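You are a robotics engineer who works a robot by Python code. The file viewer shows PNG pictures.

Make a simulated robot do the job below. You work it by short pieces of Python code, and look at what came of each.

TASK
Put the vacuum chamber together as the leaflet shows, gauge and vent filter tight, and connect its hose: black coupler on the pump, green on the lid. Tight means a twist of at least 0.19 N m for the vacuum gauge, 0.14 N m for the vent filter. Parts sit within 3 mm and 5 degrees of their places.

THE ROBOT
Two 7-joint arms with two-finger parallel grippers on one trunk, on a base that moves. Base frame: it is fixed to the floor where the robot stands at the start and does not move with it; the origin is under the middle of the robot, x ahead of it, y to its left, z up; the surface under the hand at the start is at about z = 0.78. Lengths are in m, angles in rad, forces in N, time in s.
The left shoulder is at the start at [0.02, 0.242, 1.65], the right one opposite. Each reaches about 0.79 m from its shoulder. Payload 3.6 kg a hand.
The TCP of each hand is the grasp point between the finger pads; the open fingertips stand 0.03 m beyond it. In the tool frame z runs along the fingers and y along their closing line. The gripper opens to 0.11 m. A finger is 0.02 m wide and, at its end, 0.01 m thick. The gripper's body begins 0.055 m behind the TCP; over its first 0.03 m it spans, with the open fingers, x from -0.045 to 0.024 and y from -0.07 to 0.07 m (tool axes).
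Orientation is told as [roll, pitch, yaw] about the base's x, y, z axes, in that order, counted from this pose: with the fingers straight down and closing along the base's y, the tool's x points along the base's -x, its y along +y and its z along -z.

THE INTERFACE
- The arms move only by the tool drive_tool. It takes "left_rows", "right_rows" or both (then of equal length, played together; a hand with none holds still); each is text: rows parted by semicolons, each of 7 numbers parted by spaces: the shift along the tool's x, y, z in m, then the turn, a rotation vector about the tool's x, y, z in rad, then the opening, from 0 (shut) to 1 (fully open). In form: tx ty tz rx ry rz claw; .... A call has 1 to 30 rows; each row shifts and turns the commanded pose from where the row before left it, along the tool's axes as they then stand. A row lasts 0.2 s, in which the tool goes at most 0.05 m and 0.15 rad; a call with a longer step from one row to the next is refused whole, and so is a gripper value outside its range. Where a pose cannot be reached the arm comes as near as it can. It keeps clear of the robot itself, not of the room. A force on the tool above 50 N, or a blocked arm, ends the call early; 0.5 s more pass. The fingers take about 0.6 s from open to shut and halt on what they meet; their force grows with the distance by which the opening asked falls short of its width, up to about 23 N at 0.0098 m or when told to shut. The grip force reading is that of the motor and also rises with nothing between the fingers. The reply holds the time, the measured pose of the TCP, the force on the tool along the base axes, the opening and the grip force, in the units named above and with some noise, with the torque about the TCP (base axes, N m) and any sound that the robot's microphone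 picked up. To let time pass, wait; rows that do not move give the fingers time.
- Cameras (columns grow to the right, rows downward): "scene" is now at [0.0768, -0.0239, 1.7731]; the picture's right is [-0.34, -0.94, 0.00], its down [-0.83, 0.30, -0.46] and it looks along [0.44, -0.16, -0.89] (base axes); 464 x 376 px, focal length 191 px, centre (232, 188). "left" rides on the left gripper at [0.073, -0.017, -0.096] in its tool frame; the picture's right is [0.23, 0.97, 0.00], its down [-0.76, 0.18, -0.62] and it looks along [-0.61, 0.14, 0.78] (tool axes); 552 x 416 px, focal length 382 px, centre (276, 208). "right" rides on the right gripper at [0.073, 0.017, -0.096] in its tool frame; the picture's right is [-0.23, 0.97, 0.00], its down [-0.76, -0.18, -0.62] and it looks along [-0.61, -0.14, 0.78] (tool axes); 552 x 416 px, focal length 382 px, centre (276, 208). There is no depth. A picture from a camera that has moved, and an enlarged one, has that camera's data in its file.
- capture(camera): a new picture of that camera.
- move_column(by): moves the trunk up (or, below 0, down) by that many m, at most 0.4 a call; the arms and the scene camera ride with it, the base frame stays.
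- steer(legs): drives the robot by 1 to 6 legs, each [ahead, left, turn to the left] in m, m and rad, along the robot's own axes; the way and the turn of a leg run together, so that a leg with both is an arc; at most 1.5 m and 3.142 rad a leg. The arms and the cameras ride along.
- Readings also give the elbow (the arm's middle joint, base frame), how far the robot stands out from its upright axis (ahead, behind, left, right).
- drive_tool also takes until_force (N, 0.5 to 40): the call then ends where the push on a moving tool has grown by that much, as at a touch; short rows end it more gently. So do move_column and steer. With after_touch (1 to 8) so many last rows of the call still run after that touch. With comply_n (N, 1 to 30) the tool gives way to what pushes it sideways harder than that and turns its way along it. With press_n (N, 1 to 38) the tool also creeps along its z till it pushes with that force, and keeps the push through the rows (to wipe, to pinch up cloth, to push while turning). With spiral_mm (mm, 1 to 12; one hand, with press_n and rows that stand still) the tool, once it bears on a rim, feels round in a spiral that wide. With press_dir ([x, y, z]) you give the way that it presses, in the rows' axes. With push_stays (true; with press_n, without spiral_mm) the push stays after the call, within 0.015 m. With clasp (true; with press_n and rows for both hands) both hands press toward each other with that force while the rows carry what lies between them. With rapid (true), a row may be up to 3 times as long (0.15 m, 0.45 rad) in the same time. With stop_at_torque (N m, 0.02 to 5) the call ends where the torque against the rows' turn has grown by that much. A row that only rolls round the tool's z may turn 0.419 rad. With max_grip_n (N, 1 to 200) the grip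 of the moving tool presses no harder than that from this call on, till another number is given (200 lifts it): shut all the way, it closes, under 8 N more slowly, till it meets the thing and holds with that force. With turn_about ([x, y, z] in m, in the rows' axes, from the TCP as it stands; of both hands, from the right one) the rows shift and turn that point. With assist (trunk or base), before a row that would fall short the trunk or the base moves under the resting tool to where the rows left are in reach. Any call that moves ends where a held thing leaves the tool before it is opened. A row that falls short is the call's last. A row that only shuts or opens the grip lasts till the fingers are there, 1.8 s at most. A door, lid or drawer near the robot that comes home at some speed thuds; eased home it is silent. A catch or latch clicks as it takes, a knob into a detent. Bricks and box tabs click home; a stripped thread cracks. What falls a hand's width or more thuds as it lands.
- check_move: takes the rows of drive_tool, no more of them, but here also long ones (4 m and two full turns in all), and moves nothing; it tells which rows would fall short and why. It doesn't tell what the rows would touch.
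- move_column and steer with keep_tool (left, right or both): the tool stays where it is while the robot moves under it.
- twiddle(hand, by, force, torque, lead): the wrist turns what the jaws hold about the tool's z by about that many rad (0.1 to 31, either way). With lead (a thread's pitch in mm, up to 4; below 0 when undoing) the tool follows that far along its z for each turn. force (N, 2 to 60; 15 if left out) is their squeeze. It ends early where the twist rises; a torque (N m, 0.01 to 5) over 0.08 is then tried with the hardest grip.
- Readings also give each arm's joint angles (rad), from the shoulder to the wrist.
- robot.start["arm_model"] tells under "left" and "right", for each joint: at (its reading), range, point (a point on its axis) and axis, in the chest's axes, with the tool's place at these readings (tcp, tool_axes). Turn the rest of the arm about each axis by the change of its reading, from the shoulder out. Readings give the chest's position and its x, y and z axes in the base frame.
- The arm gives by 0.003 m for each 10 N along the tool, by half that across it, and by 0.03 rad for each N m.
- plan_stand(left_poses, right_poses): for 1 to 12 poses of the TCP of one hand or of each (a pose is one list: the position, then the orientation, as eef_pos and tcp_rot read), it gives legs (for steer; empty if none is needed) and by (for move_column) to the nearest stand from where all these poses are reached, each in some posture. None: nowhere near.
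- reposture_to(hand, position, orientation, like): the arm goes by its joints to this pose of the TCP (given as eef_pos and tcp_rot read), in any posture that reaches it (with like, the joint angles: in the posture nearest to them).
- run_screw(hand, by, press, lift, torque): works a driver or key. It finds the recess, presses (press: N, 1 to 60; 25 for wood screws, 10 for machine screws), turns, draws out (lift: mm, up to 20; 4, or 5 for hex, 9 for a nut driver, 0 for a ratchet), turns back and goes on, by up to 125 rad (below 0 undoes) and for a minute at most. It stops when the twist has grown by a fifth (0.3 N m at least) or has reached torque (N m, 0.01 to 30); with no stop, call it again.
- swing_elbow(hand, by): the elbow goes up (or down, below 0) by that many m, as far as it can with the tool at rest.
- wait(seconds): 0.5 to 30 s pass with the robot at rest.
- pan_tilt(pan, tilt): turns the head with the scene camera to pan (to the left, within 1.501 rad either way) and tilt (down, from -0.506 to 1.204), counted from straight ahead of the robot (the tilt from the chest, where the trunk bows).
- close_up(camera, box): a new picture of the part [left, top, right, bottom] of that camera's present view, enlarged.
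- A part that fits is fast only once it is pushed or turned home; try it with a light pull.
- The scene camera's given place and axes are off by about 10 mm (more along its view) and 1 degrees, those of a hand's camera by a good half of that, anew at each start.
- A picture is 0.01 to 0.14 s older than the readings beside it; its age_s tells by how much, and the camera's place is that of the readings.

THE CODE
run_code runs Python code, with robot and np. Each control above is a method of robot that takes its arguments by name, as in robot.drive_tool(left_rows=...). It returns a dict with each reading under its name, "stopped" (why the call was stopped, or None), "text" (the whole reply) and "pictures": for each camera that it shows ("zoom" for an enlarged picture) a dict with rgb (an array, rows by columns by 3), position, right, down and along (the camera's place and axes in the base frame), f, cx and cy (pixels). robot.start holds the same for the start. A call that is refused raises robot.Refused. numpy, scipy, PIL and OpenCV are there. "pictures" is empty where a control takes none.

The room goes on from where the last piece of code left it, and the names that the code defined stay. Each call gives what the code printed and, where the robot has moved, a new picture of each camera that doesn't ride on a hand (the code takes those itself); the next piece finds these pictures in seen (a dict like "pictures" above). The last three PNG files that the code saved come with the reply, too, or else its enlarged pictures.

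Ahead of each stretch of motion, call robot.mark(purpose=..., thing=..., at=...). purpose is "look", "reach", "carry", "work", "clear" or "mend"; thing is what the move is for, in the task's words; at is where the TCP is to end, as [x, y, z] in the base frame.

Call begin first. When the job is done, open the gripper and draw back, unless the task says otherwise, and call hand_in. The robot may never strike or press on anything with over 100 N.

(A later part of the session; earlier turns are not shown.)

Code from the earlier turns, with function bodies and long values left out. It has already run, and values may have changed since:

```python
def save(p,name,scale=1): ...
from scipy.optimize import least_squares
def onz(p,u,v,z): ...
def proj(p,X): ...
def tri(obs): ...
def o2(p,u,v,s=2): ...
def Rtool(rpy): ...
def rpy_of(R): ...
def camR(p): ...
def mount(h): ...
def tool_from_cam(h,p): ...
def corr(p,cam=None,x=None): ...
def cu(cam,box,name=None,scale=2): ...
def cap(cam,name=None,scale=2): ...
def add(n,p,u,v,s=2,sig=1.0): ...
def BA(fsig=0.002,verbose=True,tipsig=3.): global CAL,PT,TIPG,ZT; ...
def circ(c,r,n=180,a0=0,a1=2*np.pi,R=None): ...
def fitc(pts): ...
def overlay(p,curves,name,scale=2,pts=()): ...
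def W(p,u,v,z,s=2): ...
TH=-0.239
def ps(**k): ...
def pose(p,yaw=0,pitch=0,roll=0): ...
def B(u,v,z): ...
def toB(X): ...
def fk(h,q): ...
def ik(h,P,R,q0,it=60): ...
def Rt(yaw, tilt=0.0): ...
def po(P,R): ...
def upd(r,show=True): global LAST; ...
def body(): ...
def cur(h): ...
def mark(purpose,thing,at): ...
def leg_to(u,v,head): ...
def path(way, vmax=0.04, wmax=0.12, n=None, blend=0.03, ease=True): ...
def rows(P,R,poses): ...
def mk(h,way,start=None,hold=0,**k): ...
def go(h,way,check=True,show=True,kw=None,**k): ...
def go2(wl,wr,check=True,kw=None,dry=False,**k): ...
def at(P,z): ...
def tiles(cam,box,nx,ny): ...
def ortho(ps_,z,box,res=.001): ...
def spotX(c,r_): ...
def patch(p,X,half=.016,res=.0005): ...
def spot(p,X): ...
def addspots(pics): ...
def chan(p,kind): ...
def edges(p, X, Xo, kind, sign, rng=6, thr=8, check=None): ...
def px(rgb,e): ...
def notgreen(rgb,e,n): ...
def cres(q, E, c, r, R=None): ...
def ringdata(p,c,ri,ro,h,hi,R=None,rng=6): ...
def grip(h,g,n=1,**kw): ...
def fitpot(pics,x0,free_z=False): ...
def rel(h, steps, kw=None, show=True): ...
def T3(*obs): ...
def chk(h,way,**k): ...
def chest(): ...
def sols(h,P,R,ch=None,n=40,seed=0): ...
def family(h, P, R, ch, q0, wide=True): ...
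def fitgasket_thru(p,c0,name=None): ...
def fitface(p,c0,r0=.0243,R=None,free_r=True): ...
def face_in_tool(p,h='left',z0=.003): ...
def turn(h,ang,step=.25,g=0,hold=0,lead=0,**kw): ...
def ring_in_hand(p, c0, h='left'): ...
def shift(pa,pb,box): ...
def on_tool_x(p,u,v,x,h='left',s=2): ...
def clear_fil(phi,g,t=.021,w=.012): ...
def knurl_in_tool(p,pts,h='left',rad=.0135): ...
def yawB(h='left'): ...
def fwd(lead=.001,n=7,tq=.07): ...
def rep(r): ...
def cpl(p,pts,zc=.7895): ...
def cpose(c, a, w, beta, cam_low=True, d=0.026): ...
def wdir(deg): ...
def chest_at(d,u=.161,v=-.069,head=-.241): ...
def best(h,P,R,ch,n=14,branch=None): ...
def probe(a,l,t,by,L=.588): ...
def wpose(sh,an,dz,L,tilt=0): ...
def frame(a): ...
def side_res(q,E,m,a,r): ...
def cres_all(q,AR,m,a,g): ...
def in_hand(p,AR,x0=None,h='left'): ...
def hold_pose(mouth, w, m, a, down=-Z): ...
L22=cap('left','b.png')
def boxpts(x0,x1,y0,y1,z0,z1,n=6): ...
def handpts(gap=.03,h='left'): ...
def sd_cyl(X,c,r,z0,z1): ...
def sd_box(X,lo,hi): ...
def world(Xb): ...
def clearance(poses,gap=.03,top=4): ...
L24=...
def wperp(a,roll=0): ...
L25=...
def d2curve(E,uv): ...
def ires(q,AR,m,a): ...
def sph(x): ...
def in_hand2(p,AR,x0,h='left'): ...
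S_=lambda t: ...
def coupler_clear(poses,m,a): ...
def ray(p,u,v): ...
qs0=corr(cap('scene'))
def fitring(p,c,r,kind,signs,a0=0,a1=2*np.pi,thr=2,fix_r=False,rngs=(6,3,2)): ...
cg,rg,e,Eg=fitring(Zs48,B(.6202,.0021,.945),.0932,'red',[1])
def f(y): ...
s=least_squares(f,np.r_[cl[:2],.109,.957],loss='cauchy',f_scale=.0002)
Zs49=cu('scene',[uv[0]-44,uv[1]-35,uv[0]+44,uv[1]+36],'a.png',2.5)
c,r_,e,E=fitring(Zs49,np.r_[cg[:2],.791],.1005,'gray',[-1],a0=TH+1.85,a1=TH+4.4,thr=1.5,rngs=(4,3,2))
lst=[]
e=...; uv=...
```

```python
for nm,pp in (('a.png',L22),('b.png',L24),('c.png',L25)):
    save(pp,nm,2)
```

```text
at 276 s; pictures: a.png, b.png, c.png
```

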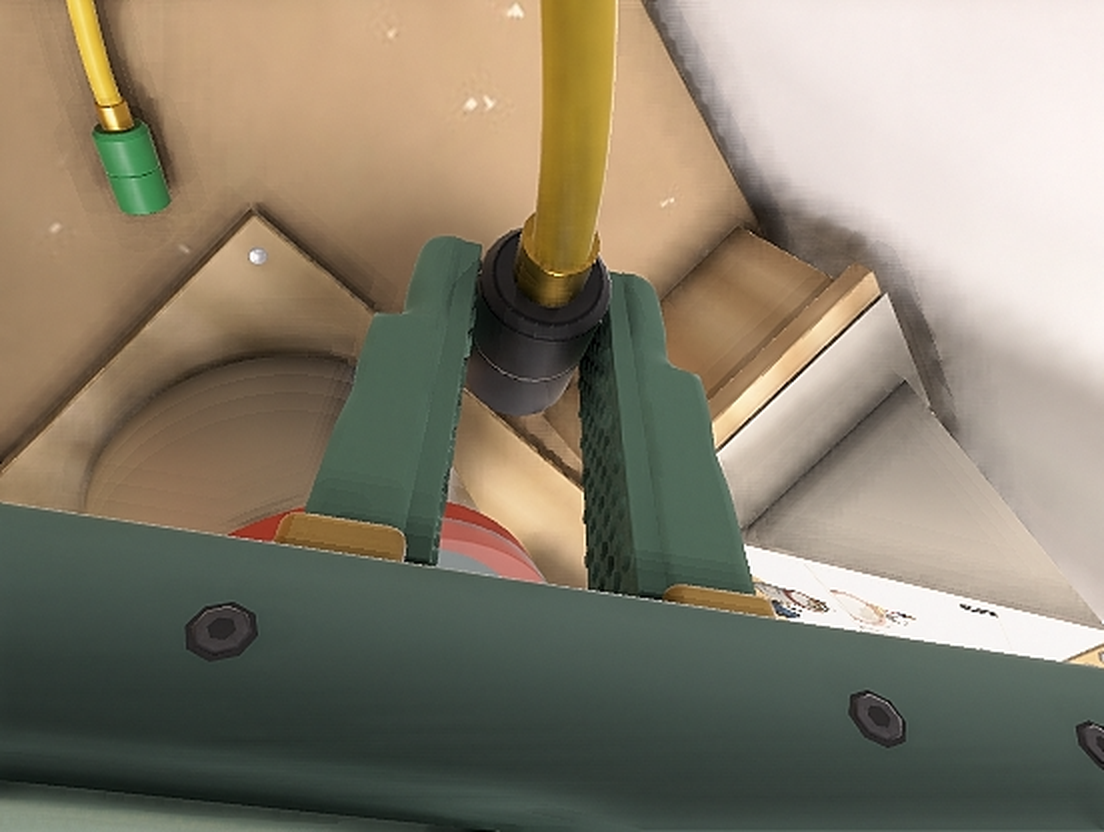

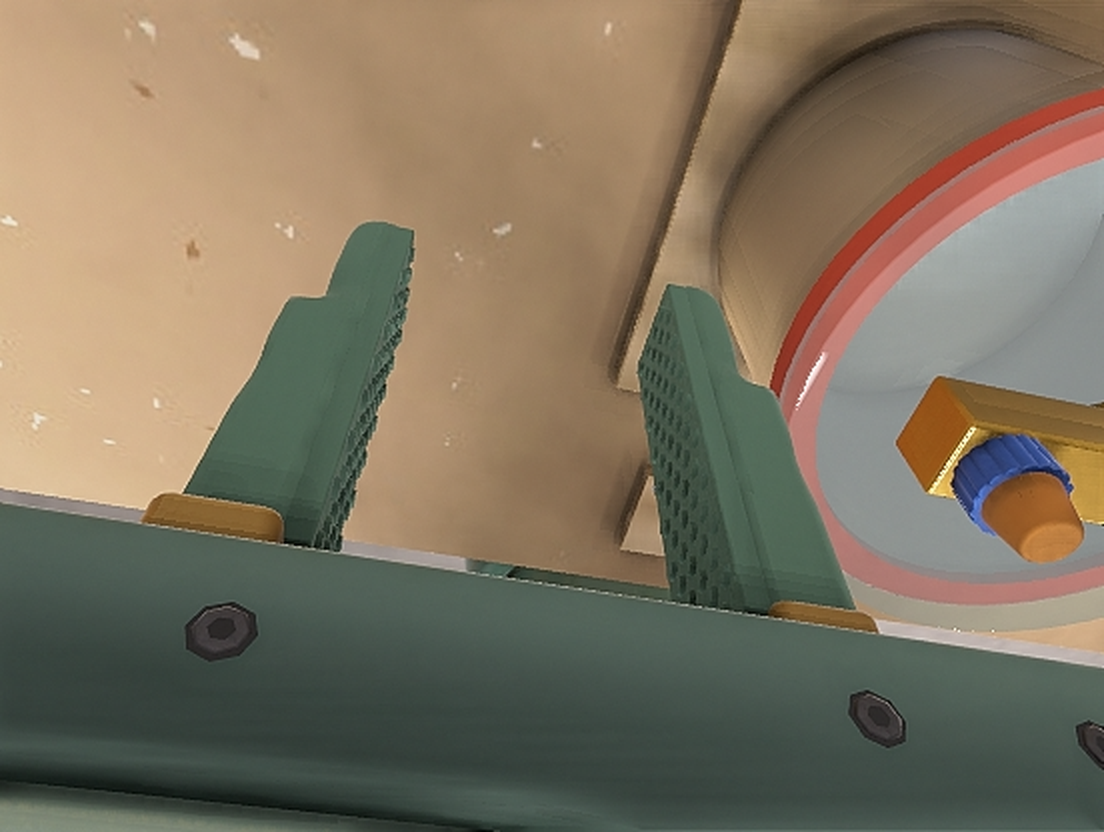

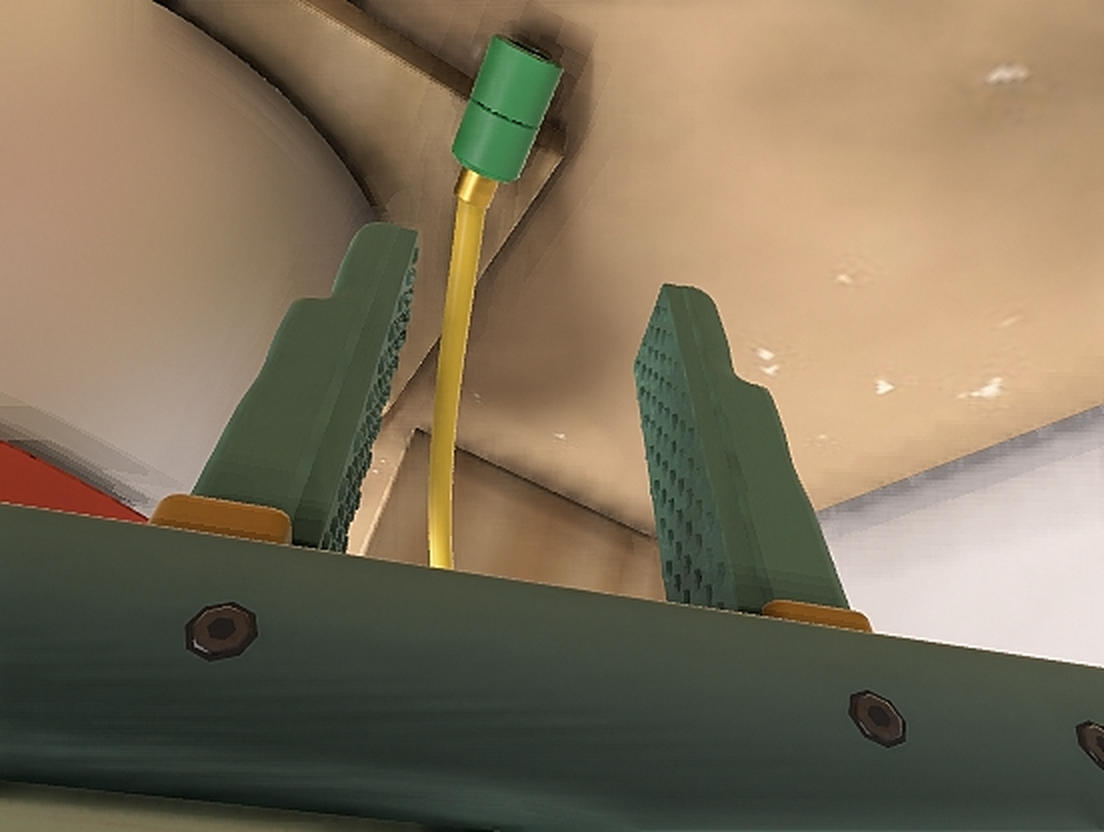

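```python
q=corr(L24);print(toB(q['position']))
def fit_pts(p,E,z,r,guess=(.619,.002)):
    s_=least_squares(lambda y:cres(corr(p),E,np.r_[y,z],r),B(*guess,0)[:2],loss='soft_l1',f_scale=.0004);return toB(np.r_[s_.x,z]),np.round(s_.fun*1e3,1)
Efoot=np.array([(965,28),(900,37),(850,62),(800,100),(760,146),(735,194),(722,240)])/2
Egi=np.array([(1100,161),(1040,175),(980,205),(920,252),(870,310),(835,375),(817,440),(825,495),(860,540),(930,572),(1000,578),(1090,562)])/2
Eln=np.array([(1100,104),(1040,122),(980,153),(920,194),(860,252),(815,318),(785,385)])/2
overlay(L24,[circ(B(.6193,.002,.791),.1,n=120),circ(B(.6193,.002,.945),.0932,n=120),circ(B(.6193,.002,.945),.1082,n=120)],'a.png',2)
for zg in (.945,.947):
    c0=B(.6193,.002,zg)
    cg2,rg2,e,E=fitring(L24,c0,.0932*(1.5-zg)/(1.5-.945),'red',[1],fix_r=True,rngs=(5,3,2));print(zg,'gasket',toB(cg2),e,len(E), 'free',[np.round(toB(x),4) if np.ndim(x)==1 else round(float(x),4) for x in fitring(L24,c0,.0932,'red',[1],rngs=(5,3,2))[:2]])
    an=np.arctan2(*(q['position']-c0)[[1,0]])
    cn2,rn2,e,E=fitring(L24,c0,.1082*(1.5-zg)/(1.5-.945),'red',[1],a0=an-1.2,a1=an+1.2,thr=6,fix_r=True,rngs=(5,3,2));print(zg,'lid',toB(cn2),e,len(E))
cp2,rp2,e,E=fitring(L24,B(.6193,.002,.791),.1,'gray',[-1],a0=an-1.2,a1=an+1.2,thr=2,fix_r=True,rngs=(5,3,2));print('pot',toB(cp2),e,len(E), fit_pts(L24,Efoot,.791,.1))
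c,r_,e,E=fitring(Zs49,np.r_[cg[:2],.791],.1,'gray',[-1],a0=TH+1.85,a1=TH+4.4,thr=1.5,fix_r=True,rngs=(4,3,2));print('scene pot foot r=.1',toB(c),r_,e,len(E))
overlay(L24,[circ(cp2,.1,n=120),circ(cg2,rg2,n=120),circ(cn2,rn2,n=120)],'a.png',2)
```

```text
[0.7252 0.2219 1.1687]
0.945 gasket [0.6182 0.0043 0.945 ] 0.0003997641116120984 158 free [array([ 0.6183, -0.0022,  0.945 ]), 0.098]
0.945 lid [ 0.6144 -0.0001  0.945 ] 8.167524124524927e-06 181
0.947 gasket [0.6146 0.0002 0.947 ] 1.181904462531358e-05 187 free [array([0.6146, 0.0003, 0.947 ]), 0.0928]
0.947 lid [0.6151 0.0013 0.947 ] 6.365280519615713e-07 179
pot [ 0.6118 -0.0032  0.791 ] 0.0006482228323631198 360 (array([ 0.6138, -0.0023,  0.791 ]), array([-0.6,  1. ,  0.2, -0.1, -0. , -0.3,  0.2]))
scene pot foot r=.1 [0.6195 0.002  0.791 ] 0.1 0.00015598562475992866 360
at 276 s; pictures: a.png
```

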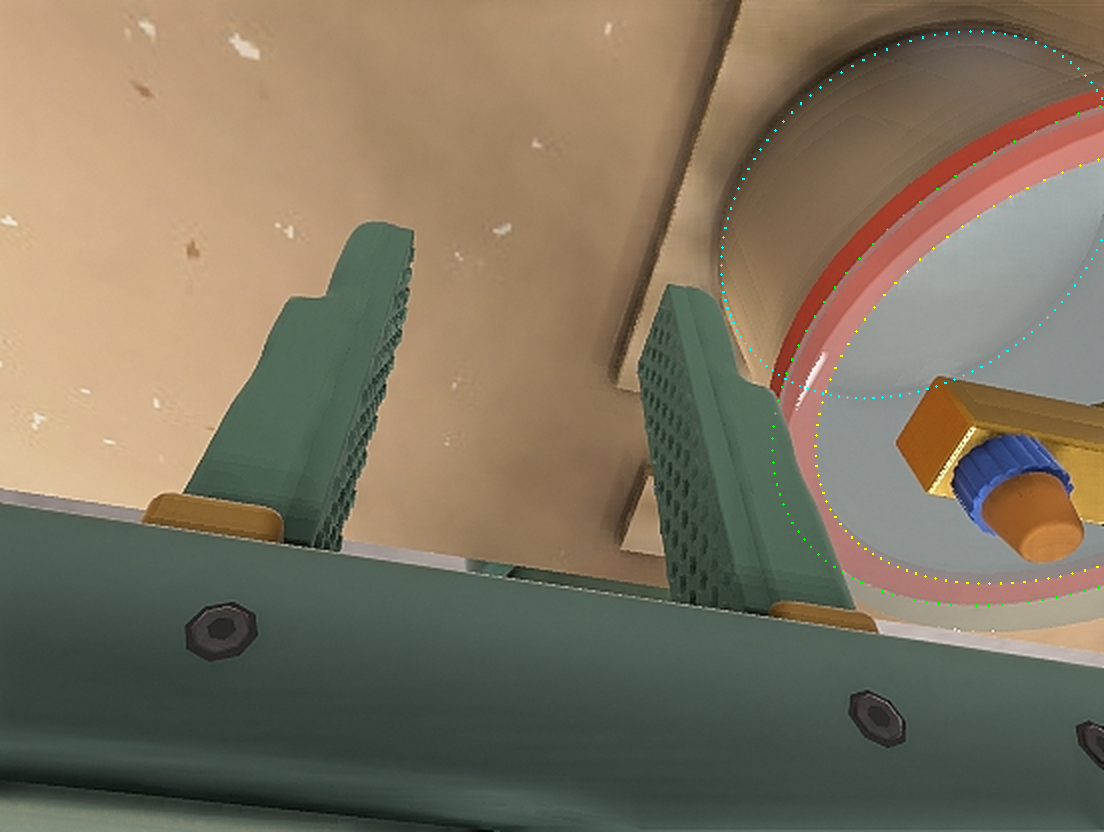

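Request:
hand_in()

```text
Handed in.
```

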